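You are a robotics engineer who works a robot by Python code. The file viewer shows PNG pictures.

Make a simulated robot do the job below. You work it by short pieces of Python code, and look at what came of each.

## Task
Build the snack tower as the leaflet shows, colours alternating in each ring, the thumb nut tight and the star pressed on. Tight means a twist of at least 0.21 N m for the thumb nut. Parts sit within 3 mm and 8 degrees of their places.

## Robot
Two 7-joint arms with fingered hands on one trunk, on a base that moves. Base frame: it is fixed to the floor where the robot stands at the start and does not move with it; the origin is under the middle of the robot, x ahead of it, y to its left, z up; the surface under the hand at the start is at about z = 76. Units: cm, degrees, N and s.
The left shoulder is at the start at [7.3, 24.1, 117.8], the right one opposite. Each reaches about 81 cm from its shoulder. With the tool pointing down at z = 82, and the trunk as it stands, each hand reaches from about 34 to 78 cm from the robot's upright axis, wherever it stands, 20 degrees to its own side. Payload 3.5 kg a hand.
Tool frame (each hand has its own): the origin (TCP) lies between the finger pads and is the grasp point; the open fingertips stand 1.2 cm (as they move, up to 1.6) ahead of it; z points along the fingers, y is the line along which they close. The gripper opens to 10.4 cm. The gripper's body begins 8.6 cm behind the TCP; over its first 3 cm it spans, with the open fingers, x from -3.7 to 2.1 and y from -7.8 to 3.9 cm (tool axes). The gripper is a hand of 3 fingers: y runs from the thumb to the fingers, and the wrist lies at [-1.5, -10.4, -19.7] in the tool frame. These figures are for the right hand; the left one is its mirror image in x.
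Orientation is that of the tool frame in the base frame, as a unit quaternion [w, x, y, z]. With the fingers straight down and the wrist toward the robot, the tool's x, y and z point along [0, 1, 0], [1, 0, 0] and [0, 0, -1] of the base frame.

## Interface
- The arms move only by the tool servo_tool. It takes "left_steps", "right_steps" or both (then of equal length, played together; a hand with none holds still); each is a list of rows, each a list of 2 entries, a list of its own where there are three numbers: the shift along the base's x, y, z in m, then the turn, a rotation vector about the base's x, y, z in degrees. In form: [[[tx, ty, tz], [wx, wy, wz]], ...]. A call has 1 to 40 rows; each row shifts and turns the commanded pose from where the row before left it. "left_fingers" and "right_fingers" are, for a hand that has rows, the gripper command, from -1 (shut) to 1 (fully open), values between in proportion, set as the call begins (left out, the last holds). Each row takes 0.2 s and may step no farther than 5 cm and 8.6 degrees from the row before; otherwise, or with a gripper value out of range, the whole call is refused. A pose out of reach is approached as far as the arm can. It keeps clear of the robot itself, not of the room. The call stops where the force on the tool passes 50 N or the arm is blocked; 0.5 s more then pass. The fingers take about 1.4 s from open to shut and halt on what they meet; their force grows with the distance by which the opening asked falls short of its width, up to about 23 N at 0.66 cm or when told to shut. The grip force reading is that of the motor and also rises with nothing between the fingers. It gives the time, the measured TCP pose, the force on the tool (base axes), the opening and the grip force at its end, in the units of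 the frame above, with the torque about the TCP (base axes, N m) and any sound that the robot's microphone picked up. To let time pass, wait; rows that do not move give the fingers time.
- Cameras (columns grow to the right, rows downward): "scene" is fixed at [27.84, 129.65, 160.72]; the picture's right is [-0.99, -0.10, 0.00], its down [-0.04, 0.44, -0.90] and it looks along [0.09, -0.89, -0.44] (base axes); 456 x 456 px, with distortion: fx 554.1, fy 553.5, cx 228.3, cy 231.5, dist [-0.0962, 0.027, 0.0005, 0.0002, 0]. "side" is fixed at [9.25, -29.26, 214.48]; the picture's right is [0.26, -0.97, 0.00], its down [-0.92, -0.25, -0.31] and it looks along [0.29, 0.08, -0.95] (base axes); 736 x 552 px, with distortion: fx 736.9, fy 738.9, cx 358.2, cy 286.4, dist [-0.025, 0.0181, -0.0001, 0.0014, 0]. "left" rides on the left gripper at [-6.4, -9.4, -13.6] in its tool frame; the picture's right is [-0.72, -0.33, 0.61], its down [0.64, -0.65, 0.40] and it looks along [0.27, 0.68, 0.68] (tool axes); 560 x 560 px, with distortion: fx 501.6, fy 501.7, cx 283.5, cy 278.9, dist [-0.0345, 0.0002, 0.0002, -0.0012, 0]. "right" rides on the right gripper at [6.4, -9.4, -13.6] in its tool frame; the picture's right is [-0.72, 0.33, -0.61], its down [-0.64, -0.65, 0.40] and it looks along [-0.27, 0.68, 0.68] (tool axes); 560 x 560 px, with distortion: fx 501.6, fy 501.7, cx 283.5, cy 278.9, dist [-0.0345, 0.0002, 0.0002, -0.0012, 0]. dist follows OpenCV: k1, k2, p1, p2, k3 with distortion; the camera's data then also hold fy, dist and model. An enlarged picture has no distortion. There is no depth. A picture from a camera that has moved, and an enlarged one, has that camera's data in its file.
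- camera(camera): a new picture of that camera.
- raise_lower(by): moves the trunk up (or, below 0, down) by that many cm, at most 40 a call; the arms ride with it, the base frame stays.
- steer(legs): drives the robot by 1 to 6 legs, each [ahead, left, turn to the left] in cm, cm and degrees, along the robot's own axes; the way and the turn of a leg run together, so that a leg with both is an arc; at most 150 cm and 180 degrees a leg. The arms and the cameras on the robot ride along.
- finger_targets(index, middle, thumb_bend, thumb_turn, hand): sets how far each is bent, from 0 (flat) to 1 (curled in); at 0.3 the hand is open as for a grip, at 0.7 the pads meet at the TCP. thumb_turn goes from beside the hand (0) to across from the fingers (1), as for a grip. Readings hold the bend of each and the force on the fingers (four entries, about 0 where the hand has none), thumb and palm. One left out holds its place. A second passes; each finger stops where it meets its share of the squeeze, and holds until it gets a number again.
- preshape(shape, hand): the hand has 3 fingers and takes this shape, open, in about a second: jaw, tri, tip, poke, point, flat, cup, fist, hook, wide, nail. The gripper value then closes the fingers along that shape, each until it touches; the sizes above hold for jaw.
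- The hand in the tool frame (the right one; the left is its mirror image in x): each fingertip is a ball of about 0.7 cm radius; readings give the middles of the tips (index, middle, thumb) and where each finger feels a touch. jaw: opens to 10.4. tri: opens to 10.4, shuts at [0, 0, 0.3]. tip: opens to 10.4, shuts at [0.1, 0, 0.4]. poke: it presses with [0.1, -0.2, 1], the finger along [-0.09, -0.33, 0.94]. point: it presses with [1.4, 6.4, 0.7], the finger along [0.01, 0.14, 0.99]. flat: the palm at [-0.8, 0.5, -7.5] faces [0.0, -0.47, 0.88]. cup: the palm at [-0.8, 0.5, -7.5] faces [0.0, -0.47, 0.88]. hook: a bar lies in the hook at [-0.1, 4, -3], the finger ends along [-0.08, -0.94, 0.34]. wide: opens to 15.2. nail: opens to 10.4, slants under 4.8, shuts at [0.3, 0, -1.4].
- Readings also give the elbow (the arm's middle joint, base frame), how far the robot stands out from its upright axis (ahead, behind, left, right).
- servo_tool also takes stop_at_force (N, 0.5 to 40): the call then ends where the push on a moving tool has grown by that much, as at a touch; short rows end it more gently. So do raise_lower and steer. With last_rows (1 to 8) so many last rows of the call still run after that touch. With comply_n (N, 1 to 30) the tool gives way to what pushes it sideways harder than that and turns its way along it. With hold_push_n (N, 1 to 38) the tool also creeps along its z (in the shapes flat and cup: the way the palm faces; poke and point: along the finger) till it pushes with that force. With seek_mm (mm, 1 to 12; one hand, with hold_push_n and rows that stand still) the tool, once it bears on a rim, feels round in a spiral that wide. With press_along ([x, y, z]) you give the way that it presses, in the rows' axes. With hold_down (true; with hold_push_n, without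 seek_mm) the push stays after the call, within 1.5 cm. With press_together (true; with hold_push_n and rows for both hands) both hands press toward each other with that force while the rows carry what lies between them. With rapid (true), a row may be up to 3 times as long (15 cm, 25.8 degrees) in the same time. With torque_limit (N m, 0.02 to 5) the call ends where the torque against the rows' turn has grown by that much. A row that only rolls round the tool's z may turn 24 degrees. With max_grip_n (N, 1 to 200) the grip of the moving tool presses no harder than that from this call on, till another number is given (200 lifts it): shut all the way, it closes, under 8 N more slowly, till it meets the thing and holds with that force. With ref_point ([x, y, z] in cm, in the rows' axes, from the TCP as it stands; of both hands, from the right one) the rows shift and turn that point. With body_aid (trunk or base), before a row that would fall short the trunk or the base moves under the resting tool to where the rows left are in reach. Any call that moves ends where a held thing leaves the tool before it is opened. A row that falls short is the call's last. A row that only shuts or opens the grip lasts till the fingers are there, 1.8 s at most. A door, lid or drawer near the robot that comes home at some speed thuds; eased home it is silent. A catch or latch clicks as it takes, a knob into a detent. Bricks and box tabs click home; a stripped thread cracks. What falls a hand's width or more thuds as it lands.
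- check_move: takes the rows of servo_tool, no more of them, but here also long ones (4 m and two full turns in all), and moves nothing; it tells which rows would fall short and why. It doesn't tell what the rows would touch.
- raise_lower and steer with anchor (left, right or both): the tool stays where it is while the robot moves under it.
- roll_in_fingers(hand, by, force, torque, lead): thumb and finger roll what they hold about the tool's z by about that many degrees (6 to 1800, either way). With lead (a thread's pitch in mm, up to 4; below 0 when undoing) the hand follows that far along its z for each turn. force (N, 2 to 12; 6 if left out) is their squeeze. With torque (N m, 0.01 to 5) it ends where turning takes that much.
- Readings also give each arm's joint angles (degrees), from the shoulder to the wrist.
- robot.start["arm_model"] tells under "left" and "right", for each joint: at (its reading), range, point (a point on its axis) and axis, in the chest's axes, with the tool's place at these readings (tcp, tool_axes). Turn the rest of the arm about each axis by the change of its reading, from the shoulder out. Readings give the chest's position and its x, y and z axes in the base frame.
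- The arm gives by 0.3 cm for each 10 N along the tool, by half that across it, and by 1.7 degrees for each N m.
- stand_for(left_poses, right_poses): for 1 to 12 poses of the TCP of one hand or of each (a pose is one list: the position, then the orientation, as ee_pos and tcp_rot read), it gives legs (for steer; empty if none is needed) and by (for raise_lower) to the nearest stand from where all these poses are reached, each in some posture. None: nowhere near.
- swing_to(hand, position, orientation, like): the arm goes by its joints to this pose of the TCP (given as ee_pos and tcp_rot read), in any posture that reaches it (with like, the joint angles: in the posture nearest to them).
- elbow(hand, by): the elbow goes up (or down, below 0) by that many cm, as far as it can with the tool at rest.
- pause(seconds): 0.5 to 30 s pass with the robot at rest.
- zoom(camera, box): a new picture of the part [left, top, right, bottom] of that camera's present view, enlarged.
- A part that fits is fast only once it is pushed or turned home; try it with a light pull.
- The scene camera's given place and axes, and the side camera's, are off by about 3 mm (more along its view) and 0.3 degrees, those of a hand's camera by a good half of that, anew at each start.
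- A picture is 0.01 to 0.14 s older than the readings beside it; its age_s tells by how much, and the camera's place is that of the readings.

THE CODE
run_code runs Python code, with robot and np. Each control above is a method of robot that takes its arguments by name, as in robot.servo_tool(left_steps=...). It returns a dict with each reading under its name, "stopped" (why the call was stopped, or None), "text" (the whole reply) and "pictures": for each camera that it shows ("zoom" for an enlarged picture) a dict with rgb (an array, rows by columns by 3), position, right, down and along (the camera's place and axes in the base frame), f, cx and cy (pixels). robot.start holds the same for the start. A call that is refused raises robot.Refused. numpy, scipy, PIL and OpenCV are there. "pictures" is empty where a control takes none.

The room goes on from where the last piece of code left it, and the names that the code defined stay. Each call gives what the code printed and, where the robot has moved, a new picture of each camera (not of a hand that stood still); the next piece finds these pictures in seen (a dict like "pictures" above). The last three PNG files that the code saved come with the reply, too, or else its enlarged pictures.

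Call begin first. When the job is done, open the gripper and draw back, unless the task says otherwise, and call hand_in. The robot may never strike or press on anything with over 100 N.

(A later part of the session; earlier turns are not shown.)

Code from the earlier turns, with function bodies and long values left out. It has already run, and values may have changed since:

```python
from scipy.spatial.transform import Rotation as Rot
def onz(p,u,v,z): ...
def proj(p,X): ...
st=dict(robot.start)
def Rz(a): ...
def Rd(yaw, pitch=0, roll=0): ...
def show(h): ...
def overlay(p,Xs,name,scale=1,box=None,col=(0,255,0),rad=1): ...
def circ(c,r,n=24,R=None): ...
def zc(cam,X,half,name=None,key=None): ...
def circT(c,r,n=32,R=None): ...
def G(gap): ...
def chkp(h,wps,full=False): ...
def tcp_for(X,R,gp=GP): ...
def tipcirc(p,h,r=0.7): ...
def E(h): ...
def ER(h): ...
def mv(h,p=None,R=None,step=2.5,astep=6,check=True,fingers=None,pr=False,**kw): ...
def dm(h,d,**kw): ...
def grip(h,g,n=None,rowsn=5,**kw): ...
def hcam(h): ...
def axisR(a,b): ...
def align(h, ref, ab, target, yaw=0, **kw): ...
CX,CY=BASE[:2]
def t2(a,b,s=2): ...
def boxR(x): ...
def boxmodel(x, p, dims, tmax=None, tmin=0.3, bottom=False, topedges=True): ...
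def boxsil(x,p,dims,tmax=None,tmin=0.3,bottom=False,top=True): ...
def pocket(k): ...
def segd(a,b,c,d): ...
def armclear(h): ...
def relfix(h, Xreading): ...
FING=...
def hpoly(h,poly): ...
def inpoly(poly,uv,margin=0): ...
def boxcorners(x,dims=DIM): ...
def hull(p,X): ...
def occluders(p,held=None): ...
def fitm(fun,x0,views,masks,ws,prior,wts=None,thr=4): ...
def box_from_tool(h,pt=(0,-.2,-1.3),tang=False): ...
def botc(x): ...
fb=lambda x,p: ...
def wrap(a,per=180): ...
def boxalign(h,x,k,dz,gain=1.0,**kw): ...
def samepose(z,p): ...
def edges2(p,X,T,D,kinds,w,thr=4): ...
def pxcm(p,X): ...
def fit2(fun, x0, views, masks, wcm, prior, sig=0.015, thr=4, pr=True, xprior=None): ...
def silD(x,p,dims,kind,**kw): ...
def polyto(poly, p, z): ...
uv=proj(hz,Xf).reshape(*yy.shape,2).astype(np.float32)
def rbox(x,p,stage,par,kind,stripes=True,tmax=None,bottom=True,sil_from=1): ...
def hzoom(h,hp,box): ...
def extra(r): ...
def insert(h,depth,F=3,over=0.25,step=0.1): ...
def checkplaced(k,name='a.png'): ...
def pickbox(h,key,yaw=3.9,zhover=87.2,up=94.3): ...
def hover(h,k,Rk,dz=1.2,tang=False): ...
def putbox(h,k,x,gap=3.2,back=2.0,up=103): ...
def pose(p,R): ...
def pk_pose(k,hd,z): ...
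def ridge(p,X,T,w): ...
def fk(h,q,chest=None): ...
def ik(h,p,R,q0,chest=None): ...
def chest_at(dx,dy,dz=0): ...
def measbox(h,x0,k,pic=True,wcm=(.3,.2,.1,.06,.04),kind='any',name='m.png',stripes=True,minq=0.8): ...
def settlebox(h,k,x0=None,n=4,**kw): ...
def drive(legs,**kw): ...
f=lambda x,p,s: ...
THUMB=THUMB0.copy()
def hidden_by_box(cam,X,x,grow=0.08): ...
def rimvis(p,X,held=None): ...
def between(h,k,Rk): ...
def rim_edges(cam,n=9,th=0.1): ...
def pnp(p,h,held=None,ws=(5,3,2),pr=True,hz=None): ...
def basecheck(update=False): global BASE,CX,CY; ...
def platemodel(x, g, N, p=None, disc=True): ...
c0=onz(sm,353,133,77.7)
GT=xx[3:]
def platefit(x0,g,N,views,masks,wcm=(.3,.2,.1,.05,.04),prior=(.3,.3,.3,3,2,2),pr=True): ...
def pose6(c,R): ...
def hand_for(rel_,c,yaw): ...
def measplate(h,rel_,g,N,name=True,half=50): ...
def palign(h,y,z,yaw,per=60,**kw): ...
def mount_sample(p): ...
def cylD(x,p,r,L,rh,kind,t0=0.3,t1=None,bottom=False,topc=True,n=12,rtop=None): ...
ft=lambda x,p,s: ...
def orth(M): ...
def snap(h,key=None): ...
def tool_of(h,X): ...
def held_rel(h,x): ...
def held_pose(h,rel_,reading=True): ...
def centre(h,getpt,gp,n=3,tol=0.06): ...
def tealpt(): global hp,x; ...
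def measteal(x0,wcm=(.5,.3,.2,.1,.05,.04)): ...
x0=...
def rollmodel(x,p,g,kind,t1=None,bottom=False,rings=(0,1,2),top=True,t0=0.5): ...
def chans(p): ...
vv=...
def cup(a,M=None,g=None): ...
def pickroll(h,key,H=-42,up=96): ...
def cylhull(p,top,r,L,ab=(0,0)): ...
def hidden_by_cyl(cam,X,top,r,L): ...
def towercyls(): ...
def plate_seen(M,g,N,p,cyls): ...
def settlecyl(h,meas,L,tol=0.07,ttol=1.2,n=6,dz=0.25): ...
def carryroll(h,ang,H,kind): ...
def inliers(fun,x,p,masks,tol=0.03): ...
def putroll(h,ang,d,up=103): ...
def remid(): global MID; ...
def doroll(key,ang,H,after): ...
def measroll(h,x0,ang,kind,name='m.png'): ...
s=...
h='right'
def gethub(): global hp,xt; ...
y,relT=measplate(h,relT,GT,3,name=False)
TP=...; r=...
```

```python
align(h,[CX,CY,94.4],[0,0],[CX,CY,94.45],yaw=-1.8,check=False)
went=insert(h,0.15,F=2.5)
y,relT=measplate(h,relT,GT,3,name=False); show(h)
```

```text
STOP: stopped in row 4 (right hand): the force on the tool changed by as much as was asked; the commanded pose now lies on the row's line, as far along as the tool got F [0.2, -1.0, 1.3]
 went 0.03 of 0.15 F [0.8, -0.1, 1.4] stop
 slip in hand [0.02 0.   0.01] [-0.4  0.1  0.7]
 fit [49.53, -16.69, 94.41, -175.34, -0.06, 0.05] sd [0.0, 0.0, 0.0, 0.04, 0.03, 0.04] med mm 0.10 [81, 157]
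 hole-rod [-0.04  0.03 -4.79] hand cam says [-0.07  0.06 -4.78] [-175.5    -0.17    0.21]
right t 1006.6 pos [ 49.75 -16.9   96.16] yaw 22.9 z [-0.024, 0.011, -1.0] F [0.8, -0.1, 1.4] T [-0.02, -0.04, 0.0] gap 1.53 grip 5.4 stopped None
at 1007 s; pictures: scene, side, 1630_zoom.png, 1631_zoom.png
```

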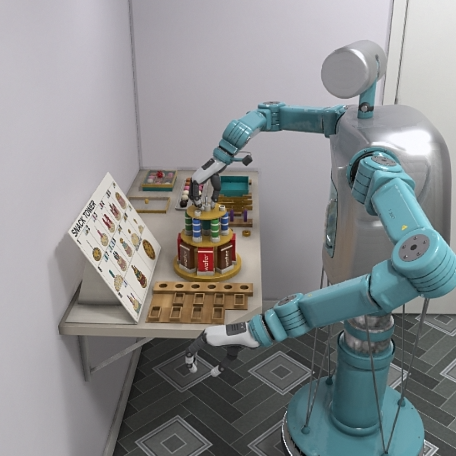

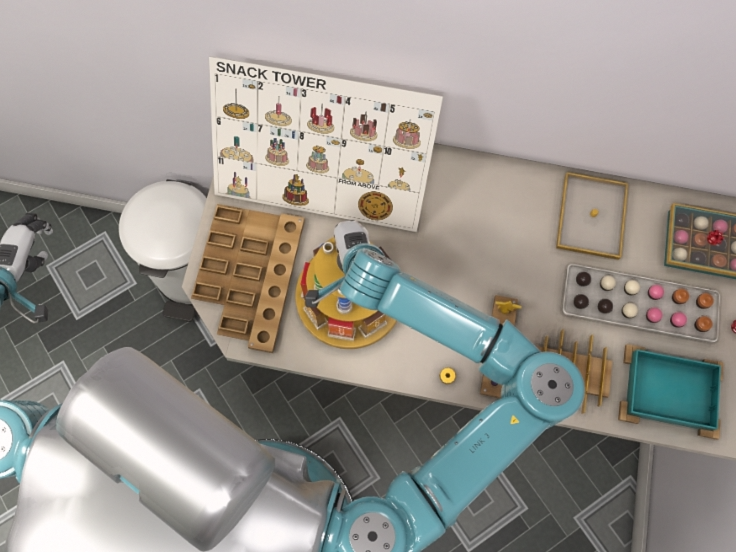

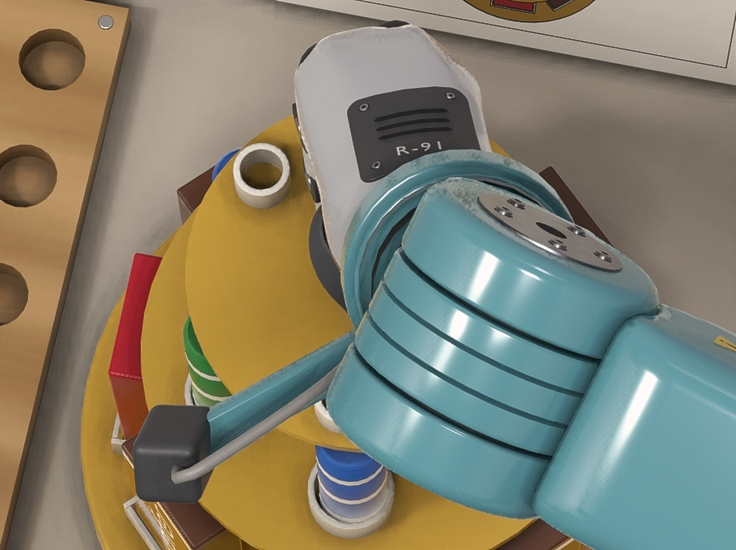

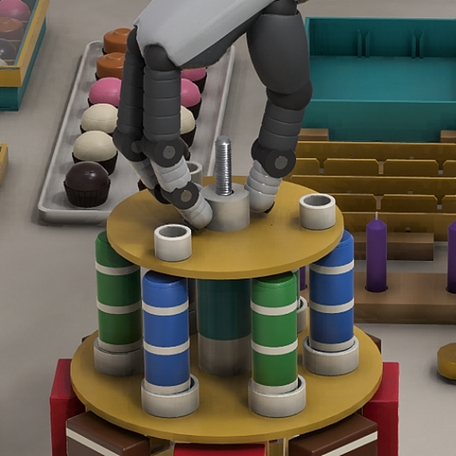

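```python
grip(h,G(3.6),None,5)
r=dm(h,[0,0,3],step=0.6,stop_at_force=3)
assert not r['stopped']
mv(h,[E(h)[0],E(h)[1],103],step=1.5); mv(h,[47,-52,100],Rd(10))
def retop(name=False):
    global TP
    vs=[zc('side',[CX,CY,95],62),zc('scene',[CX,CY,95],38)]
    TP=fit2(lambda x,p,s:platemodel(x,GT,3),TP,vs,[[],[]],(.3,.2,.1,.05,.04),(.3,.3,.3,2,.5,.5))
    if name: overlay(vs[0],platemodel(TP,GT,3)[0],'a.png',1.2,rad=.8)
TP=y.copy(); retop(True)
NUT=np.array([39.23,-38.76,77.32])
v1=zc('side',NUT,20,'b.png'); v2=zc('scene',NUT,16,'c.png')
```

```text
gap 3.57 grip 0.0 ff [0.0, 0.0, 0.1, 0.0, 0.0, 0.0] tips [[0.86, 2.47, 0.39], [-0.89, 2.47, 0.37], [0.11, -2.66, 0.31]] F [0.1, -0.9, 0.1]
 fit [49.51, -16.69, 94.41, -175.46, -0.01, 0.02] sd [0.0, 0.0, 0.0, 0.03, 0.03, 0.04] med mm 0.08 [171, 175]
at 1017 s; pictures: scene, right, side, a.png, b.png, c.png
```

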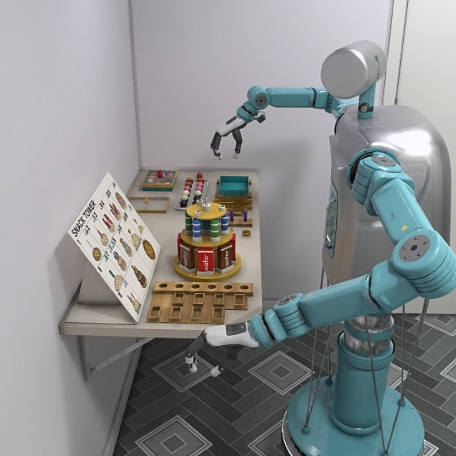

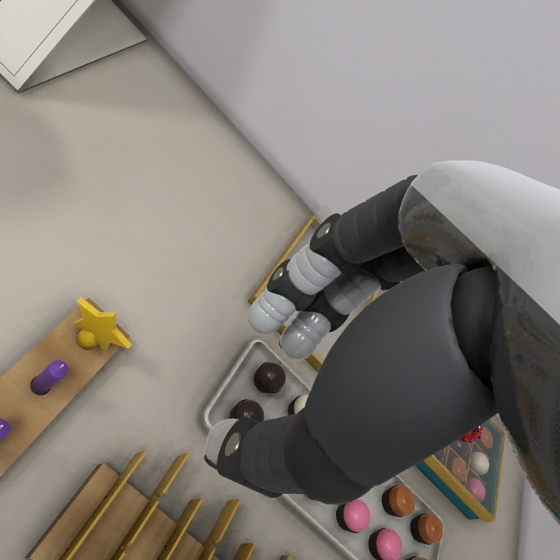

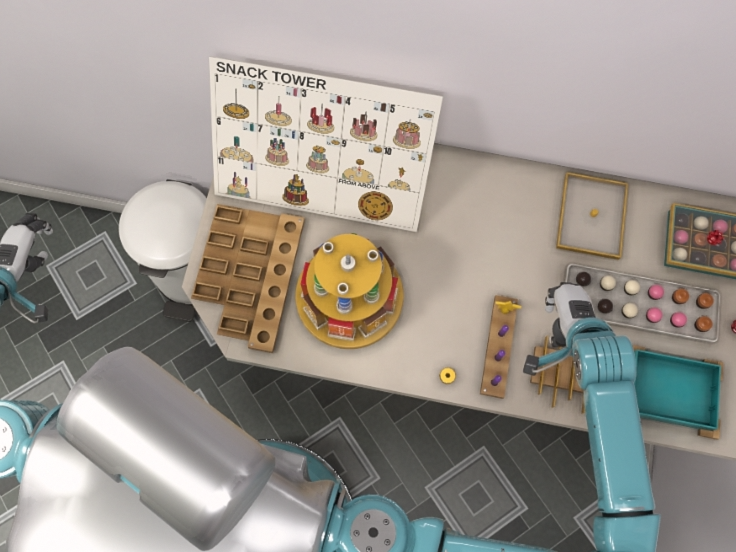

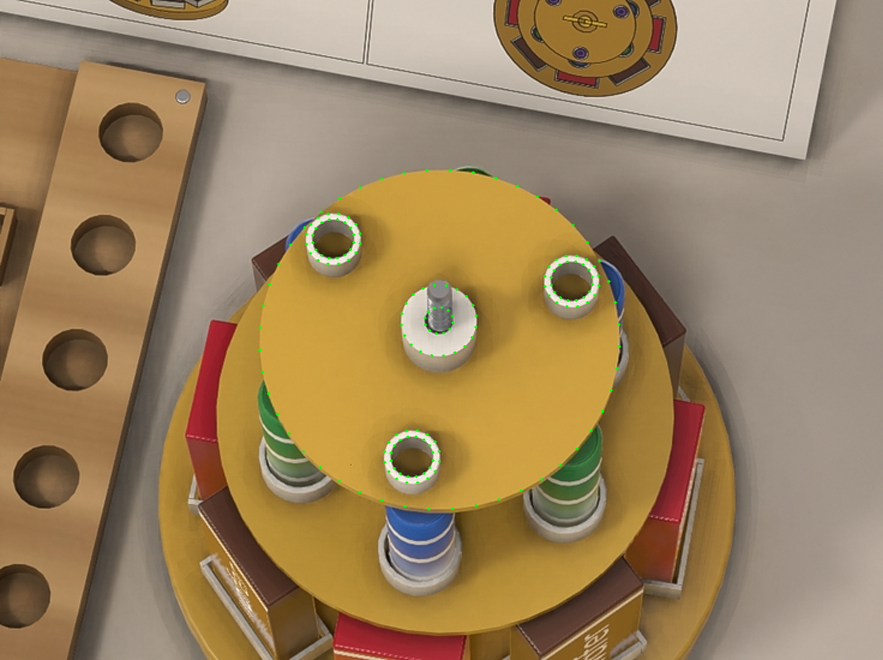

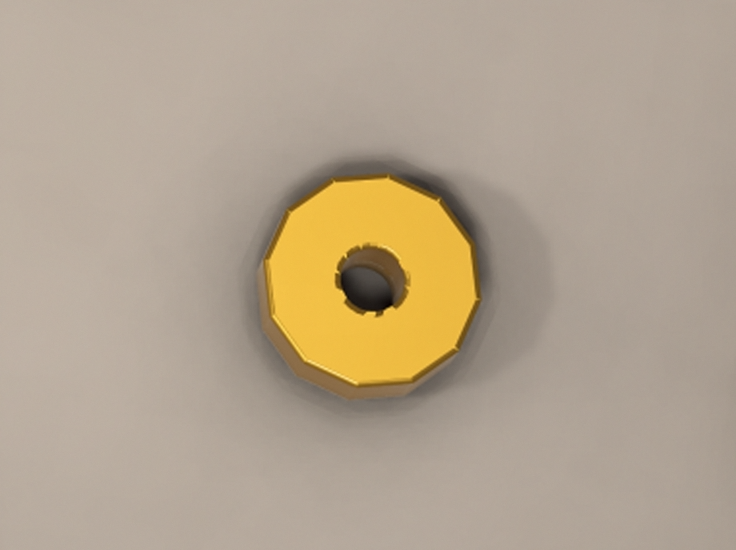

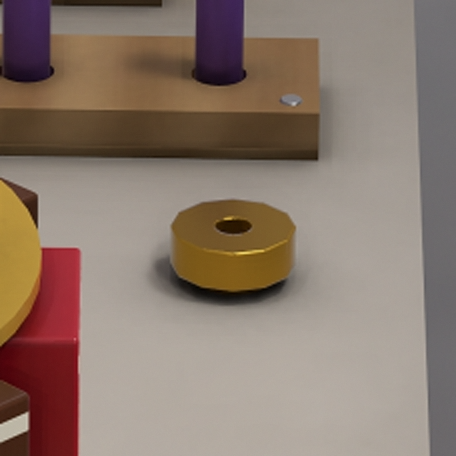

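```python
def nutmodel(x,p,g=None,kind='yellow',hole=True,near=True):
    # x: top centre, yaw (of a face normal), tilt a,b ; g: apothem, height, hole r
    g=GN if g is None else g
    R=axisR(x[4],x[5])@Rz(x[3]); c=np.array(x[:3]); ez=R[:,2]; cam=np.array(p['position']); X=[];T=[];D=[];K=[]
    hw=g[0]*np.tan(np.pi/12)
    for k in range(12):
        n=R@Rz(30*k)@[1,0,0]; t=np.cross(ez,n); front=FRONT[id(p)][k] if id(p) in FRONT else (cam-c-g[0]*n)@n>0
        for s in(-.55,0,.55):
            if not front: X.append(c+g[0]*n+s*hw*t-0.03*ez); T.append(t); D.append(-n); K.append(kind)
            elif near: X.append(c+g[0]*n+s*hw*t-(g[1]-0.03)*ez); T.append(t); D.append(ez); K.append(kind)
    if hole:
        A,B=circT(c,g[2],14,R); X+=list(A);T+=list(B);D+=list(A-c);K+=['any']*14
    return np.array(X),np.array(T),np.array(D),np.array(K)
FRONT={}
def setfront(x,views):
    FRONT.clear()
    for p in views:
        R=axisR(x[4],x[5])@Rz(x[3]); cam=np.array(p['position'])
        FRONT[id(p)]=[(cam-x[:3]-GN[0]*(R@Rz(30*k)@[1,0,0]))@(R@Rz(30*k)@[1,0,0])>0 for k in range(12)]
GN=np.array([1.45,1.0,0.47])
c0=onz(v1,[372,280],77.32); c1=onz(v1,[478,299],77.32); print(c0,c1,np.linalg.norm(c1-c0))
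yw=np.degrees(np.arctan2(*(c1-c0)[[1,0]]))+15; 
x0=np.array([c0[0],c0[1],77.32,wrap(yw,30),0,0]); setfront(x0,[v1,v2])
s=fit2(lambda q,p,s:nutmodel([*q[:4],0,0],p,q[4:]),np.r_[x0[:4],GN],[v1,v2],[[],[]],(.2,.1,.05,.03),(.2,.2,.2,5,.1,.2,.1))
NX=np.array([*s[:4],0,0]); GN=s[4:]
a=overlay(v1,nutmodel(NX,v1)[0],'a.png',1,rad=1.2); b=overlay(v2,nutmodel(NX,v2)[0],'b.png',1.5,rad=1.2)
v3=zc('scene',[CX,CY,97.8],9,'c.png')
zs=np.arange(96.5,99.1,0.005); vv=np.array(v3['position'])-[CX,CY,0]; vv[2]=0; vv/=np.linalg.norm(vv)
from scipy.ndimage import map_coordinates
uv=proj(v3,np.array([[CX+.4*vv[0],CY+.4*vv[1],z] for z in zs])); g_=v3['rgb'].astype(float).mean(2)
sig=map_coordinates(g_,[uv[:,1],uv[:,0]],order=1); sig-=sig.mean()
per=np.arange(0.08,0.45,0.0025); amp=[abs((sig*np.exp(2j*np.pi*zs/q)).sum()) for q in per]; print('pitch',per[np.argmax(amp)])
```

```text
Traceback (most recent call last):
  File "code105", line 21, in <module>
    c0=onz(v1,[372,280],77.32); c1=onz(v1,[478,299],77.32); print(c0,c1,np.linalg.norm(c1-c0))
TypeError: onz() missing 1 required positional argument: 'z'
at 1017 s; pictures: none, as the robot has not moved
```

```python
c0=onz(v1,372,280,77.32); c1=onz(v1,478,299,77.32); print(c0,c1,np.linalg.norm(c1-c0))
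yw=np.degrees(np.arctan2(*(c1-c0)[[1,0]]))+15; 
x0=np.array([c0[0],c0[1],77.32,wrap(yw,30),0,0]); setfront(x0,[v1,v2])
s=fit2(lambda q,p,s:nutmodel([*q[:4],0,0],p,q[4:]),np.r_[x0[:4],GN],[v1,v2],[[],[]],(.2,.1,.05,.03),(.2,.2,.2,5,.1,.2,.1))
NX=np.array([*s[:4],0,0]); GN=s[4:]
a=overlay(v1,nutmodel(NX,v1)[0],'a.png',1,rad=1.2); b=overlay(v2,nutmodel(NX,v2)[0],'b.png',1.5,rad=1.2)
v3=zc('scene',[CX,CY,97.8],9,'c.png')
zs=np.arange(96.5,99.1,0.005); vv=np.array(v3['position'])-[CX,CY,0]; vv[2]=0; vv/=np.linalg.norm(vv)
from scipy.ndimage import map_coordinates
uv=proj(v3,np.array([[CX+.4*vv[0],CY+.4*vv[1],z] for z in zs])); g_=v3['rgb'].astype(float).mean(2)
sig=map_coordinates(g_,[uv[:,1],uv[:,0]],order=1); sig-=sig.mean()
per=np.arange(0.08,0.45,0.0025); amp=[abs((sig*np.exp(2j*np.pi*zs/q)).sum()) for q in per]; print('pitch',per[np.argmax(amp)])
```

```text
[ 39.19 -38.79  77.32] [ 39.32 -40.24  77.32] 1.4575694864027766
 fit [39.23, -38.8, 77.24, -10.3, 1.44, 1.1, 0.45] sd [0.0, 0.0, 0.01, 0.82, 0.0, 0.01, 0.0] med mm 0.06 [49, 50]
pitch 0.12500000000000006
at 1017 s; pictures: a.png, b.png, c.png
```

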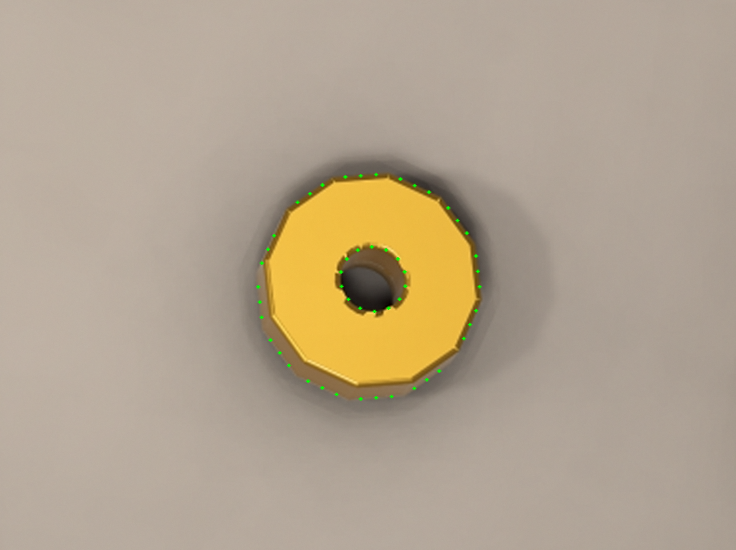

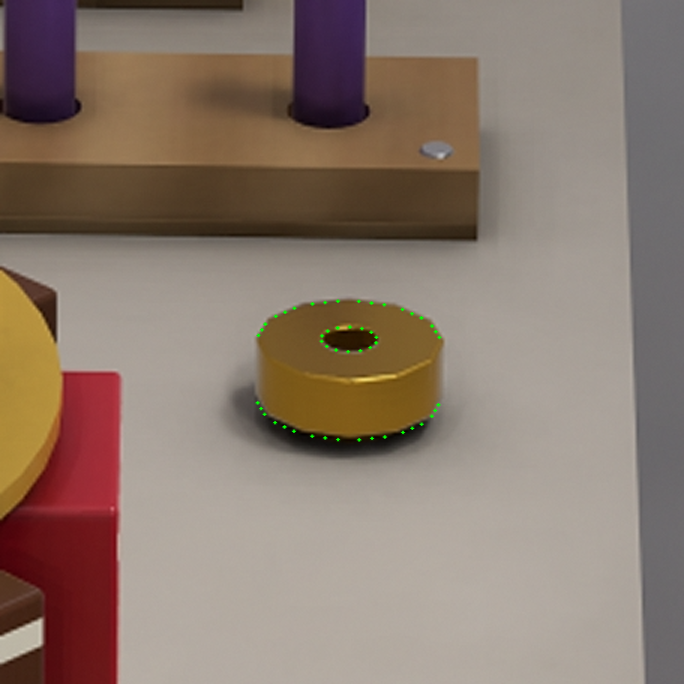

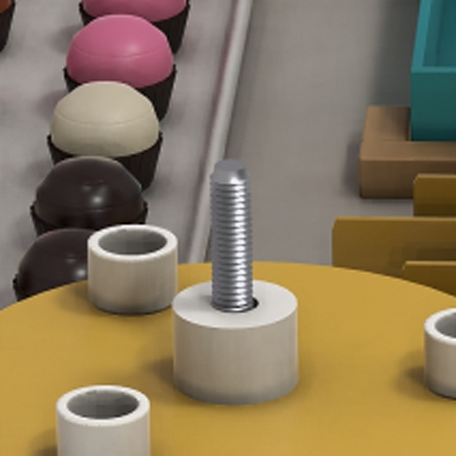

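```python
Rg=Rd(19.7); gp=np.array([0,-0.1,0.38])
pg=tcp_for([NX[0],NX[1],76.82],Rg,gp)
print(chkp(h,[(pg+[0,0,16],Rg),(pg,Rg),(pg+[0,0,24.5],Rg),(np.array([CX,CY,101]),Rd(60)),(np.array([CX,CY,100]),Rd(-30))]))
mv(h,pg+[0,0,16],Rg,fingers=G(4.4)); mv(h,pg+[0,0,3.5],Rg); show(h)
def nutfit(x0,views,masks,prior=(.3,.3,.2,4,.3,.3),wcm=(.25,.15,.08,.04),kind='yellow',pr=True):
    setfront(x0,views); return fit2(lambda x,p,s:nutmodel(x,p,kind=kind),x0,views,masks,wcm,prior,pr=pr)
hp=hcam(h); xn=nutfit(NX,[hp],[[hpoly(h,THUMB),hpoly(h,FING)]])
overlay(hp,np.concatenate([nutmodel(xn,hp)[0],tipcirc(hp,h)]),'a.png',3,box=(100,260,380,540),rad=1.2)
```

```text
(True, 'every row is in reach')
right t 1021.8 pos [ 39.42 -38.79  80.79] yaw 19.5 z [0.0, -0.003, -1.0] F [-0.7, -0.2, 0.9] T [0.0, -0.01, 0.0] gap 4.28 grip 0.1 stopped None
 fit [39.54, -38.77, 77.0, -10.12, -0.0, -0.1] sd [0.03, 0.01, 0.04, 1.14, 0.28, 0.28] med mm 0.05 [35]
at 1022 s; pictures: scene, right, side, a.png
```

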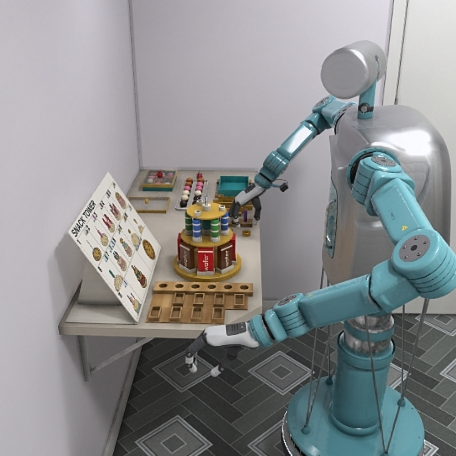

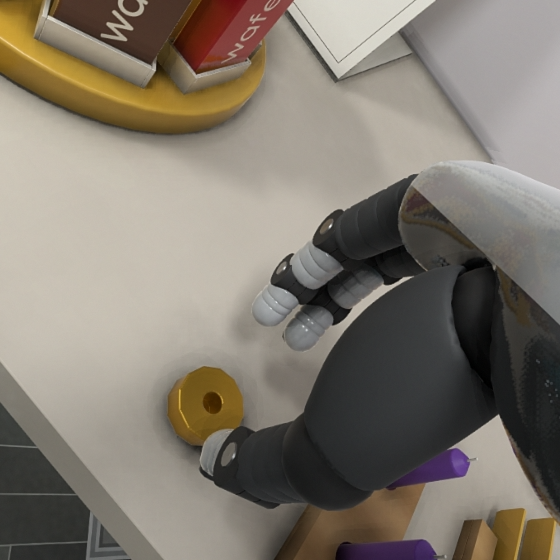

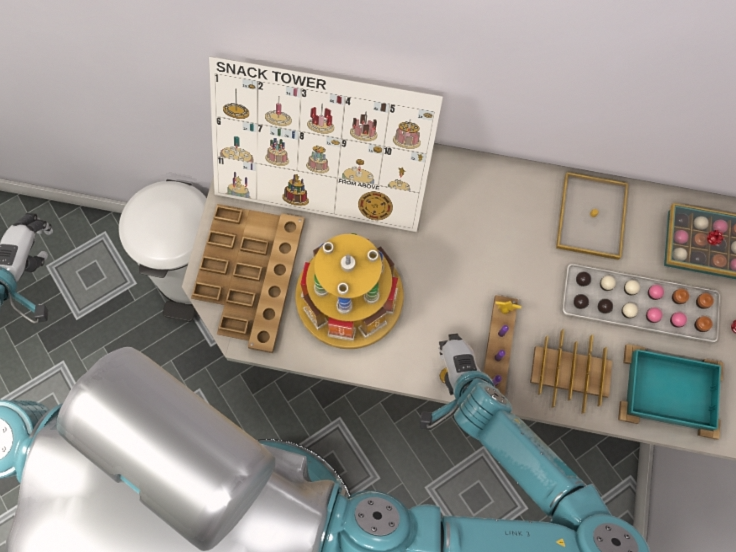

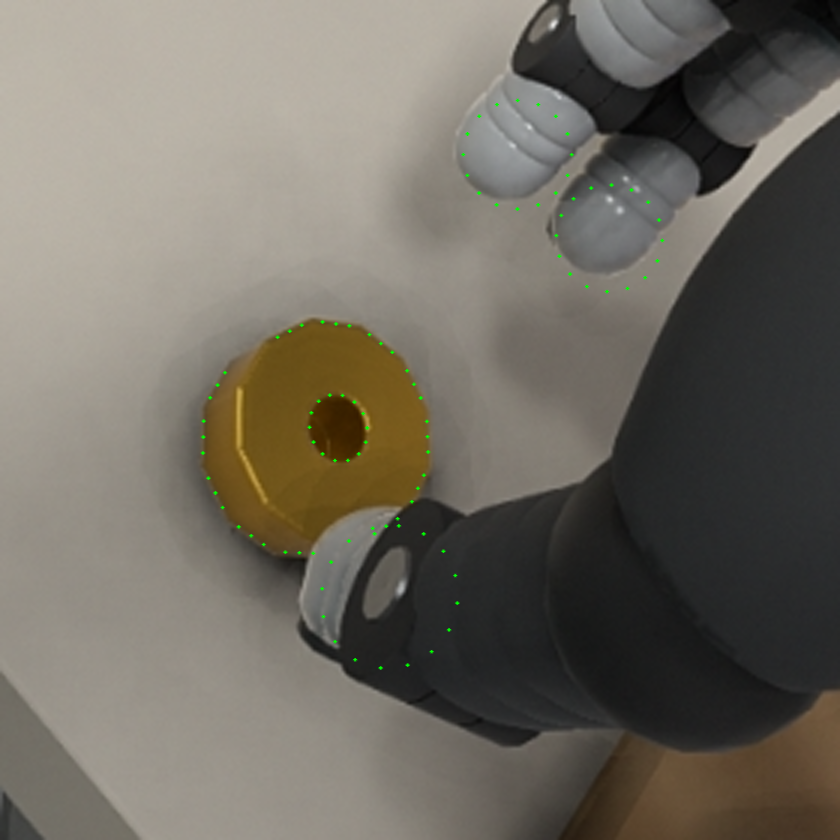

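```python
GN[1]=1.13
def getnut():
    global xn,hp
    hp=hcam(h); x0=xn.copy(); x0[2]=77.22; xn=nutfit(x0,[hp],[[hpoly(h,THUMB),hpoly(h,FING)]],prior=(.3,.3,.015,4,.3,.3))
    return np.array([xn[0],xn[1],76.82])
xn=NX.copy()
tgt=tcp_for(relfix(h,getnut()),ER(h),gp)
mv(h,tgt+[0,0,1.5],step=1); r=mv(h,tgt+[0,0,0.15],step=0.3,stop_at_force=3)
centre(h,getnut,gp); show(h)
overlay(hp,np.concatenate([nutmodel(xn,hp)[0],tipcirc(hp,h)]),'a.png',3,box=(100,260,380,540),rad=1.2)
v=zc('scene',NUT,16,'b.png')
```

```text
fit [39.4, -38.75, 77.21, -8.51, -0.11, -0.06] sd [0.01, 0.01, 0.01, 1.41, 0.29, 0.28] med mm 0.10 [34]
 fit [39.36, -38.77, 77.21, -10.41, -0.08, 0.1] sd [0.01, 0.01, 0.01, 1.59, 0.28, 0.27] med mm 0.07 [31]
 centre err (tool) [ 0.08 -0.02  0.02]
 fit [39.36, -38.78, 77.21, -10.22, -0.05, 0.27] sd [0.01, 0.01, 0.01, 1.58, 0.28, 0.27] med mm 0.07 [31]
 centre err (tool) [ 0.09 -0.02  0.02]
 fit [39.43, -38.77, 77.22, -10.68, -0.05, 0.29] sd [0.01, 0.01, 0.01, 1.59, 0.28, 0.26] med mm 0.06 [31]
 centre err (tool) [-0.02  0.12  0.13]
right t 1028.2 pos [ 39.52 -38.83  77.18] yaw 19.5 z [0.0, -0.003, -1.0] F [0.9, 1.1, 0.0] T [0.01, -0.02, 0.02] gap 4.28 grip 0.0 stopped None
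at 1028 s; pictures: scene, right, side, a.png, b.png
```

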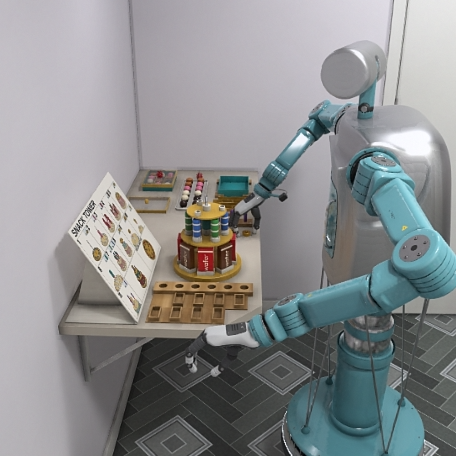

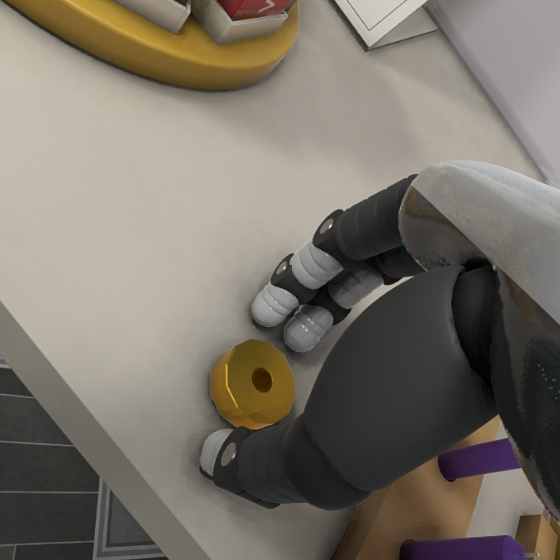

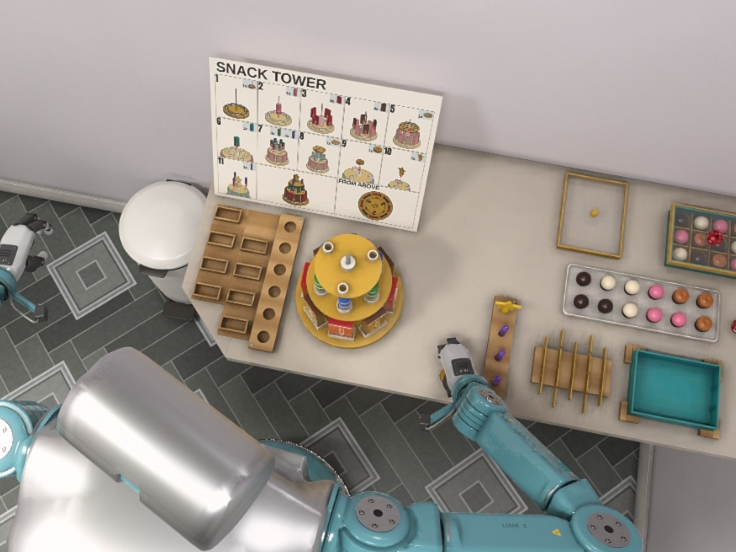

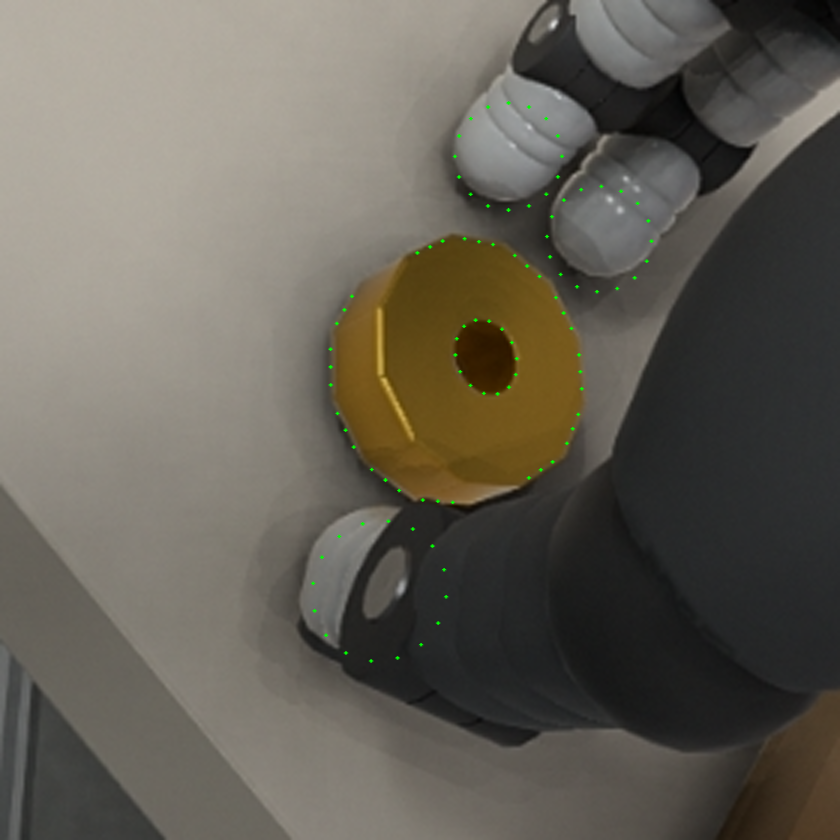

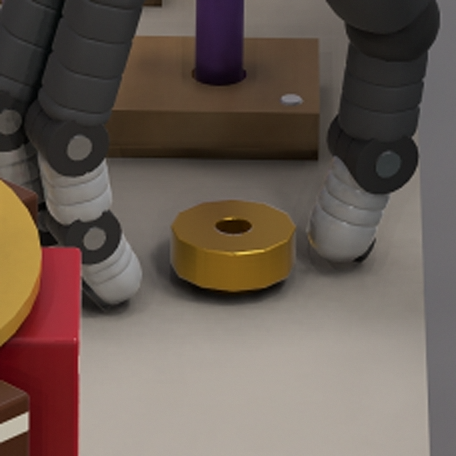

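```python
grip(h,G(3.2),None,3); grip(h,-1,8,8)
getnut(); relN=held_rel(h,xn); print(relN[0])
dm(h,[0,0,4],step=0.6)
hp=hcam(h); v=zc('scene',E(h),16)
x=nutfit(held_pose(h,relN),[hp,v],[[hpoly(h,THUMB),hpoly(h,FING)],[]],prior=(.15,.15,.15,4,3,3),wcm=(.15,.08,.04)); relN=held_rel(h,x); print(relN[0]); show(h)
overlay(hp,nutmodel(x,hp)[0],'a.png',3,box=(100,260,380,540),rad=1.2); overlay(v,nutmodel(x,v)[0],'b.png',1.5,rad=1.2)
```

```text
gap 3.25 grip 0.1 ff [0.1, 0.0, 0.0, 0.1, 0.0, 0.1] tips [[0.71, 2.31, 0.38], [-0.88, 2.32, 0.38], [-0.01, -2.38, 0.3]] F [-0.4, -0.3, -0.1]
gap 2.04 grip 8.5 ff [3.6, 2.9, 0.0, 0.0, 6.8, 0.0] tips [[0.9, 1.92, 0.41], [-0.85, 1.62, 0.35], [-0.02, -1.96, 0.25]] F [0.1, -0.4, -0.2]
 fit [39.73, -38.56, 77.21, -12.96, -0.16, 0.27] sd [0.01, 0.01, 0.01, 1.68, 0.28, 0.28] med mm 0.10 [31]
[ 0.08  0.26 -0.03]
 fit [39.58, -38.55, 81.11, -10.87, -1.92, 1.36] sd [0.01, 0.01, 0.01, 1.49, 0.28, 0.37] med mm 0.10 [32, 38]
[ 0.13  0.21 -0.09]
right t 1035.0 pos [ 39.45 -38.68  81.09] yaw 19.5 z [0.0, -0.003, -1.0] F [-0.1, -0.1, -0.3] T [-0.03, 0.01, 0.0] gap 2.02 grip 7.9 stopped None
at 1035 s; pictures: scene, right, side, a.png, b.png
```

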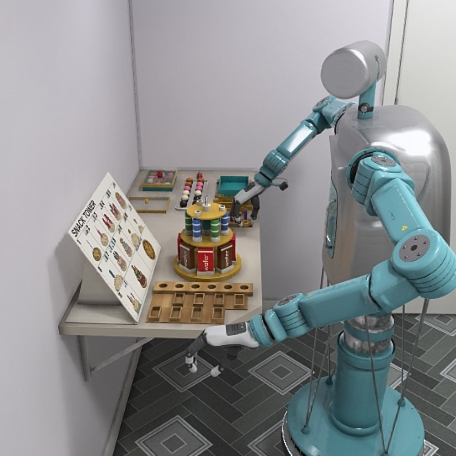

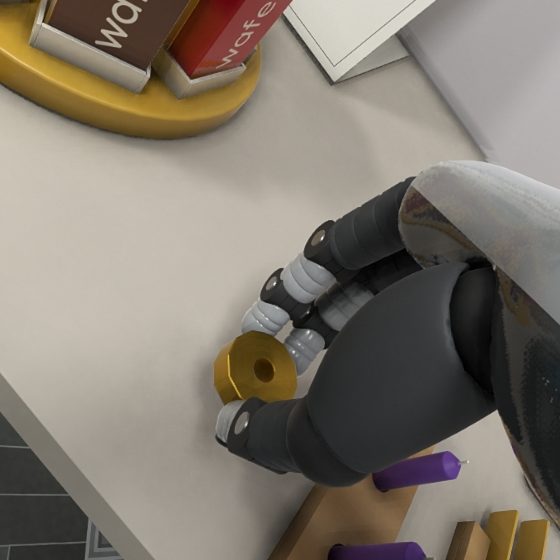

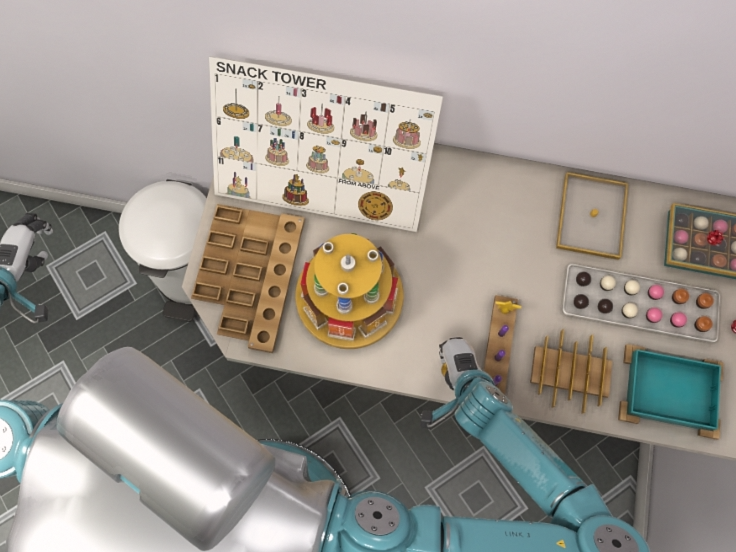

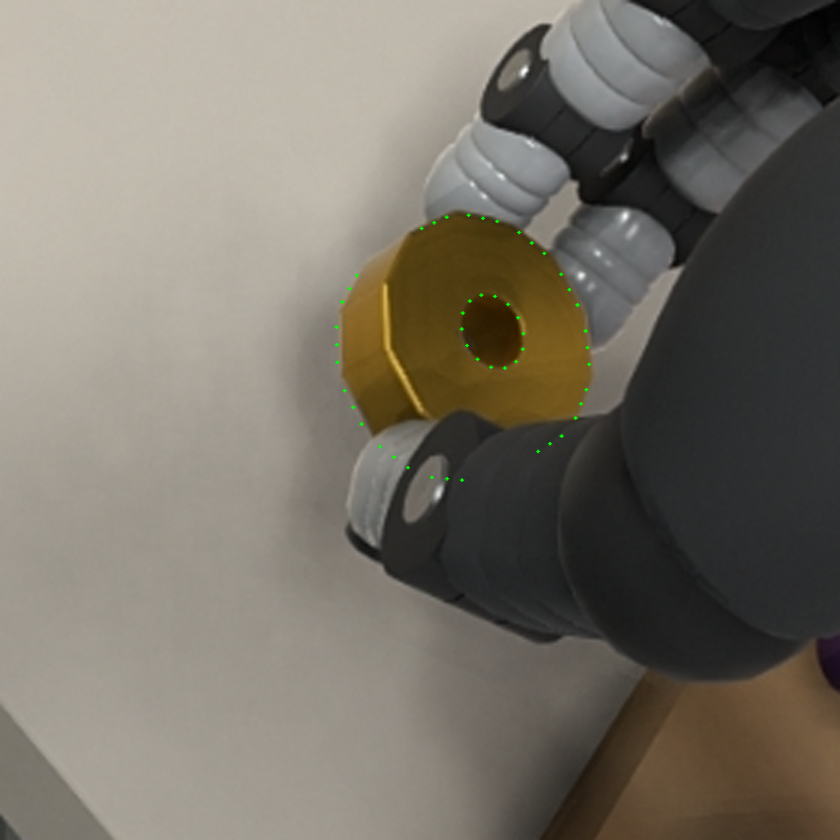

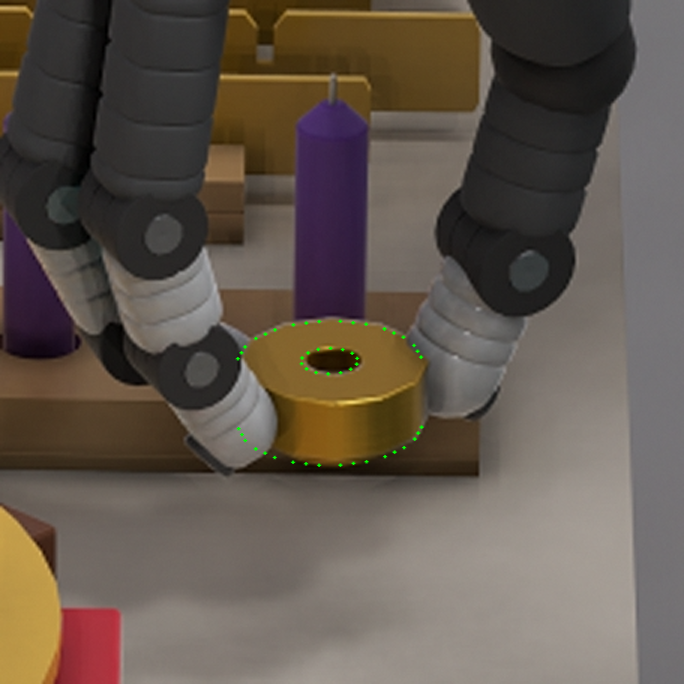

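```python
mv(h,[43,-36,102.5],step=2)
Pn=np.array([CX,CY,101.0])
for a in (60,90,120,150):
    print(a,chkp(h,[(Pn,Rd(20))]+[(Pn,Rd(b)) for b in np.linspace(20,a,4)[1:]]))
for a in (-20,-40,-60,-90):
    print(a,chkp(h,[(Pn,Rd(20))]+[(Pn,Rd(b)) for b in np.linspace(20,a,4)[1:]]))
print(st['right_joints'] if 'right_joints' in st else [k for k in st])
print([(j['at'],j['range']) for j in robot.start['arm_model']['right']['joints']] if 'joints' in robot.start['arm_model']['right'] else robot.start['arm_model']['right'])
```

```text
60 (True, 'every row is in reach')
90 (True, 'every row is in reach')
120 (True, 'every row is in reach')
150 (True, 'every row is in reach')
-20 (True, 'every row is in reach')
-40 (True, 'every row is in reach')
-60 (True, 'every row is in reach')
-90 (True, 'every row is in reach')
['stopped', 'text', 'time_s', 'left_ee_pos', 'left_tcp_rot', 'left_force', 'left_ft_torque', 'left_finger_gap', 'left_gripper_force', 'left_shape', 'left_bend', 'left_finger forces', 'left_fingertips', 'left_joint angles', 'left_elbow', 'right_ee_pos', 'right_tcp_rot', 'right_force', 'right_ft_torque', 'right_finger_gap', 'right_gripper_force', 'right_shape', 'right_bend', 'right_finger forces', 'right_fingertips', 'right_joint angles', 'right_elbow', 'trunk travel left (down, up)', 'robot x, y, heading', 'stands out', 'chest position', 'chest axes', 'pictures', 'arm_model', "right joints allow a turn about the tool's z of", "left joints allow a turn about the tool's z of", 'left hand out of reach, approached as far as the arm can', 'taken', 'left_mean force', 'right_mean force', 'right_touch', 'stopped in row 5 (right hand)', 'stopped in row 15 (right hand)', 'stopped in row 18 (right hand)', 'left_touch', 'stopped in row 18 (left hand)', 'stopped in row 19 (left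 hand)', 'stopped in row 19 (right hand)', 'stopped in row 10 (right hand)', 'stopped in row 11 (right hand)', 'stopped in row 17 (left hand)', 'stopped in row 16 (left hand)', 'stopped in row 5 (left hand)', 'stopped in row 9 (right hand)', 'stopped in row 4 (right hand)']
{'at': [43.21, 45.14, -13.34, 141.1, 48.55, -114.91, 46.1], 'range': [[-66.0, 170.0], [-23.0, 147.0], [-147.0, 147.0], [2.0, 144.0], [-164.0, 164.0], [-115.0, 115.0], [-172.0, 172.0]], 'point': [[2.0, -17.35, 0.0], [2.0, -24.05, 0.0], [6.37, -30.47, -4.65], [18.93, -44.96, -13.94], [22.88, -40.05, -7.02], [25.53, -27.67, 7.06], [29.45, -27.67, 3.21]], 'axis': [[0.0, -1.0, 0.0], [-0.7289, 0.0, -0.6846], [0.483, -0.7088, -0.5142], [-0.3039, -0.6864, 0.6607], [0.1398, 0.6538, 0.7436], [0.5051, -0.693, 0.5144], [0.7136, 0.0001, -0.7006]], 'slides': [False, False, False, False, False, False, False], 'tcp': [38.78, -26.16, -10.9], 'tool_axes': [[-0.0004, 1.0, -0.0003], [0.9889, 0.0005, 0.1483], [0.1483, -0.0003, -0.9889]]}
at 1038 s; pictures: scene, right, side
```

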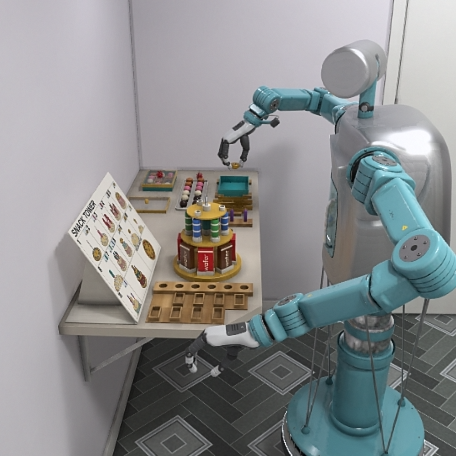

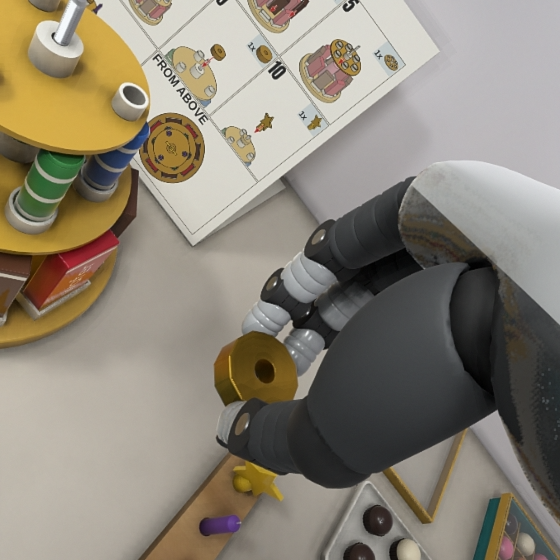

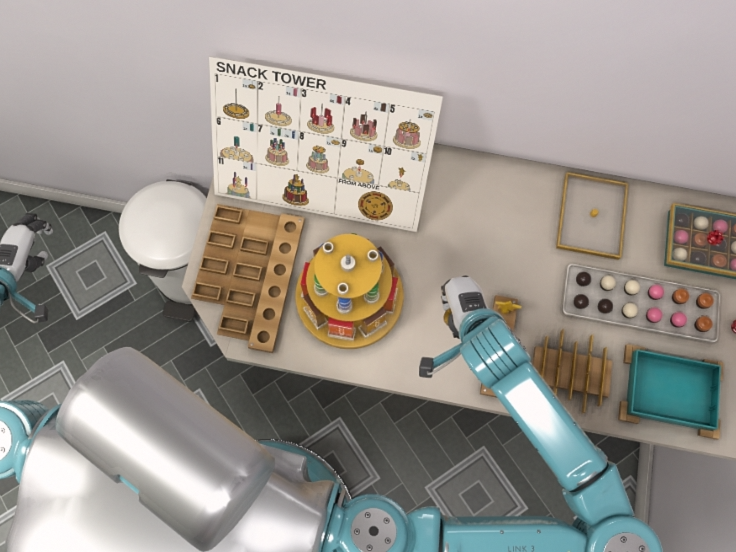

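```python
def nut_hand(rel_,top,heading):
    # hand pose that puts the nut level with its top centre at 'top', heading about as given
    R=Rd(heading); a=R@rel_[1][:,2]; Rc=Rot.align_vectors([[0,0,1]],[a])[0].as_matrix(); R=Rc@R
    return np.array(top)-R@rel_[0],R
p,R=nut_hand(relN,[CX,CY,102.5],80); mv(h,p,R,step=1.5,astep=5)
basecheck()
p,R=nut_hand(relN,[CX,CY,101.2],80); mv(h,p,R,step=0.5)
hp=hcam(h); x0=held_pose(h,relN); vs=[zc('side',x0[:3],22),zc('scene',x0[:3]-[0,0,1],18)]
rod=circ([CX,CY,99.18],.3,10); show(h)
overlay(hp,np.concatenate([nutmodel(x0,hp)[0],rod,platemodel(TP,GT,3)[0]]),'a.png',1.5,rad=.8); overlay(vs[0],np.concatenate([nutmodel(x0,vs[0])[0],rod]),'b.png',1,rad=1.2); overlay(vs[1],np.concatenate([nutmodel(x0,vs[1])[0],rod]),'c.png',1.5,rad=1.2)
```

```text
base check: shift [-0.006, 0.0, -0.008] n 41 of 42 med px 0.14
right t 1043.3 pos [ 49.48 -17.04 101.13] yaw 79.9 z [-0.019, 0.034, -0.999] F [0.0, -0.2, -1.0] T [-0.01, 0.01, -0.01] gap 2.11 grip 7.9 stopped None
at 1043 s; pictures: scene, right, side, a.png, b.png, c.png
```

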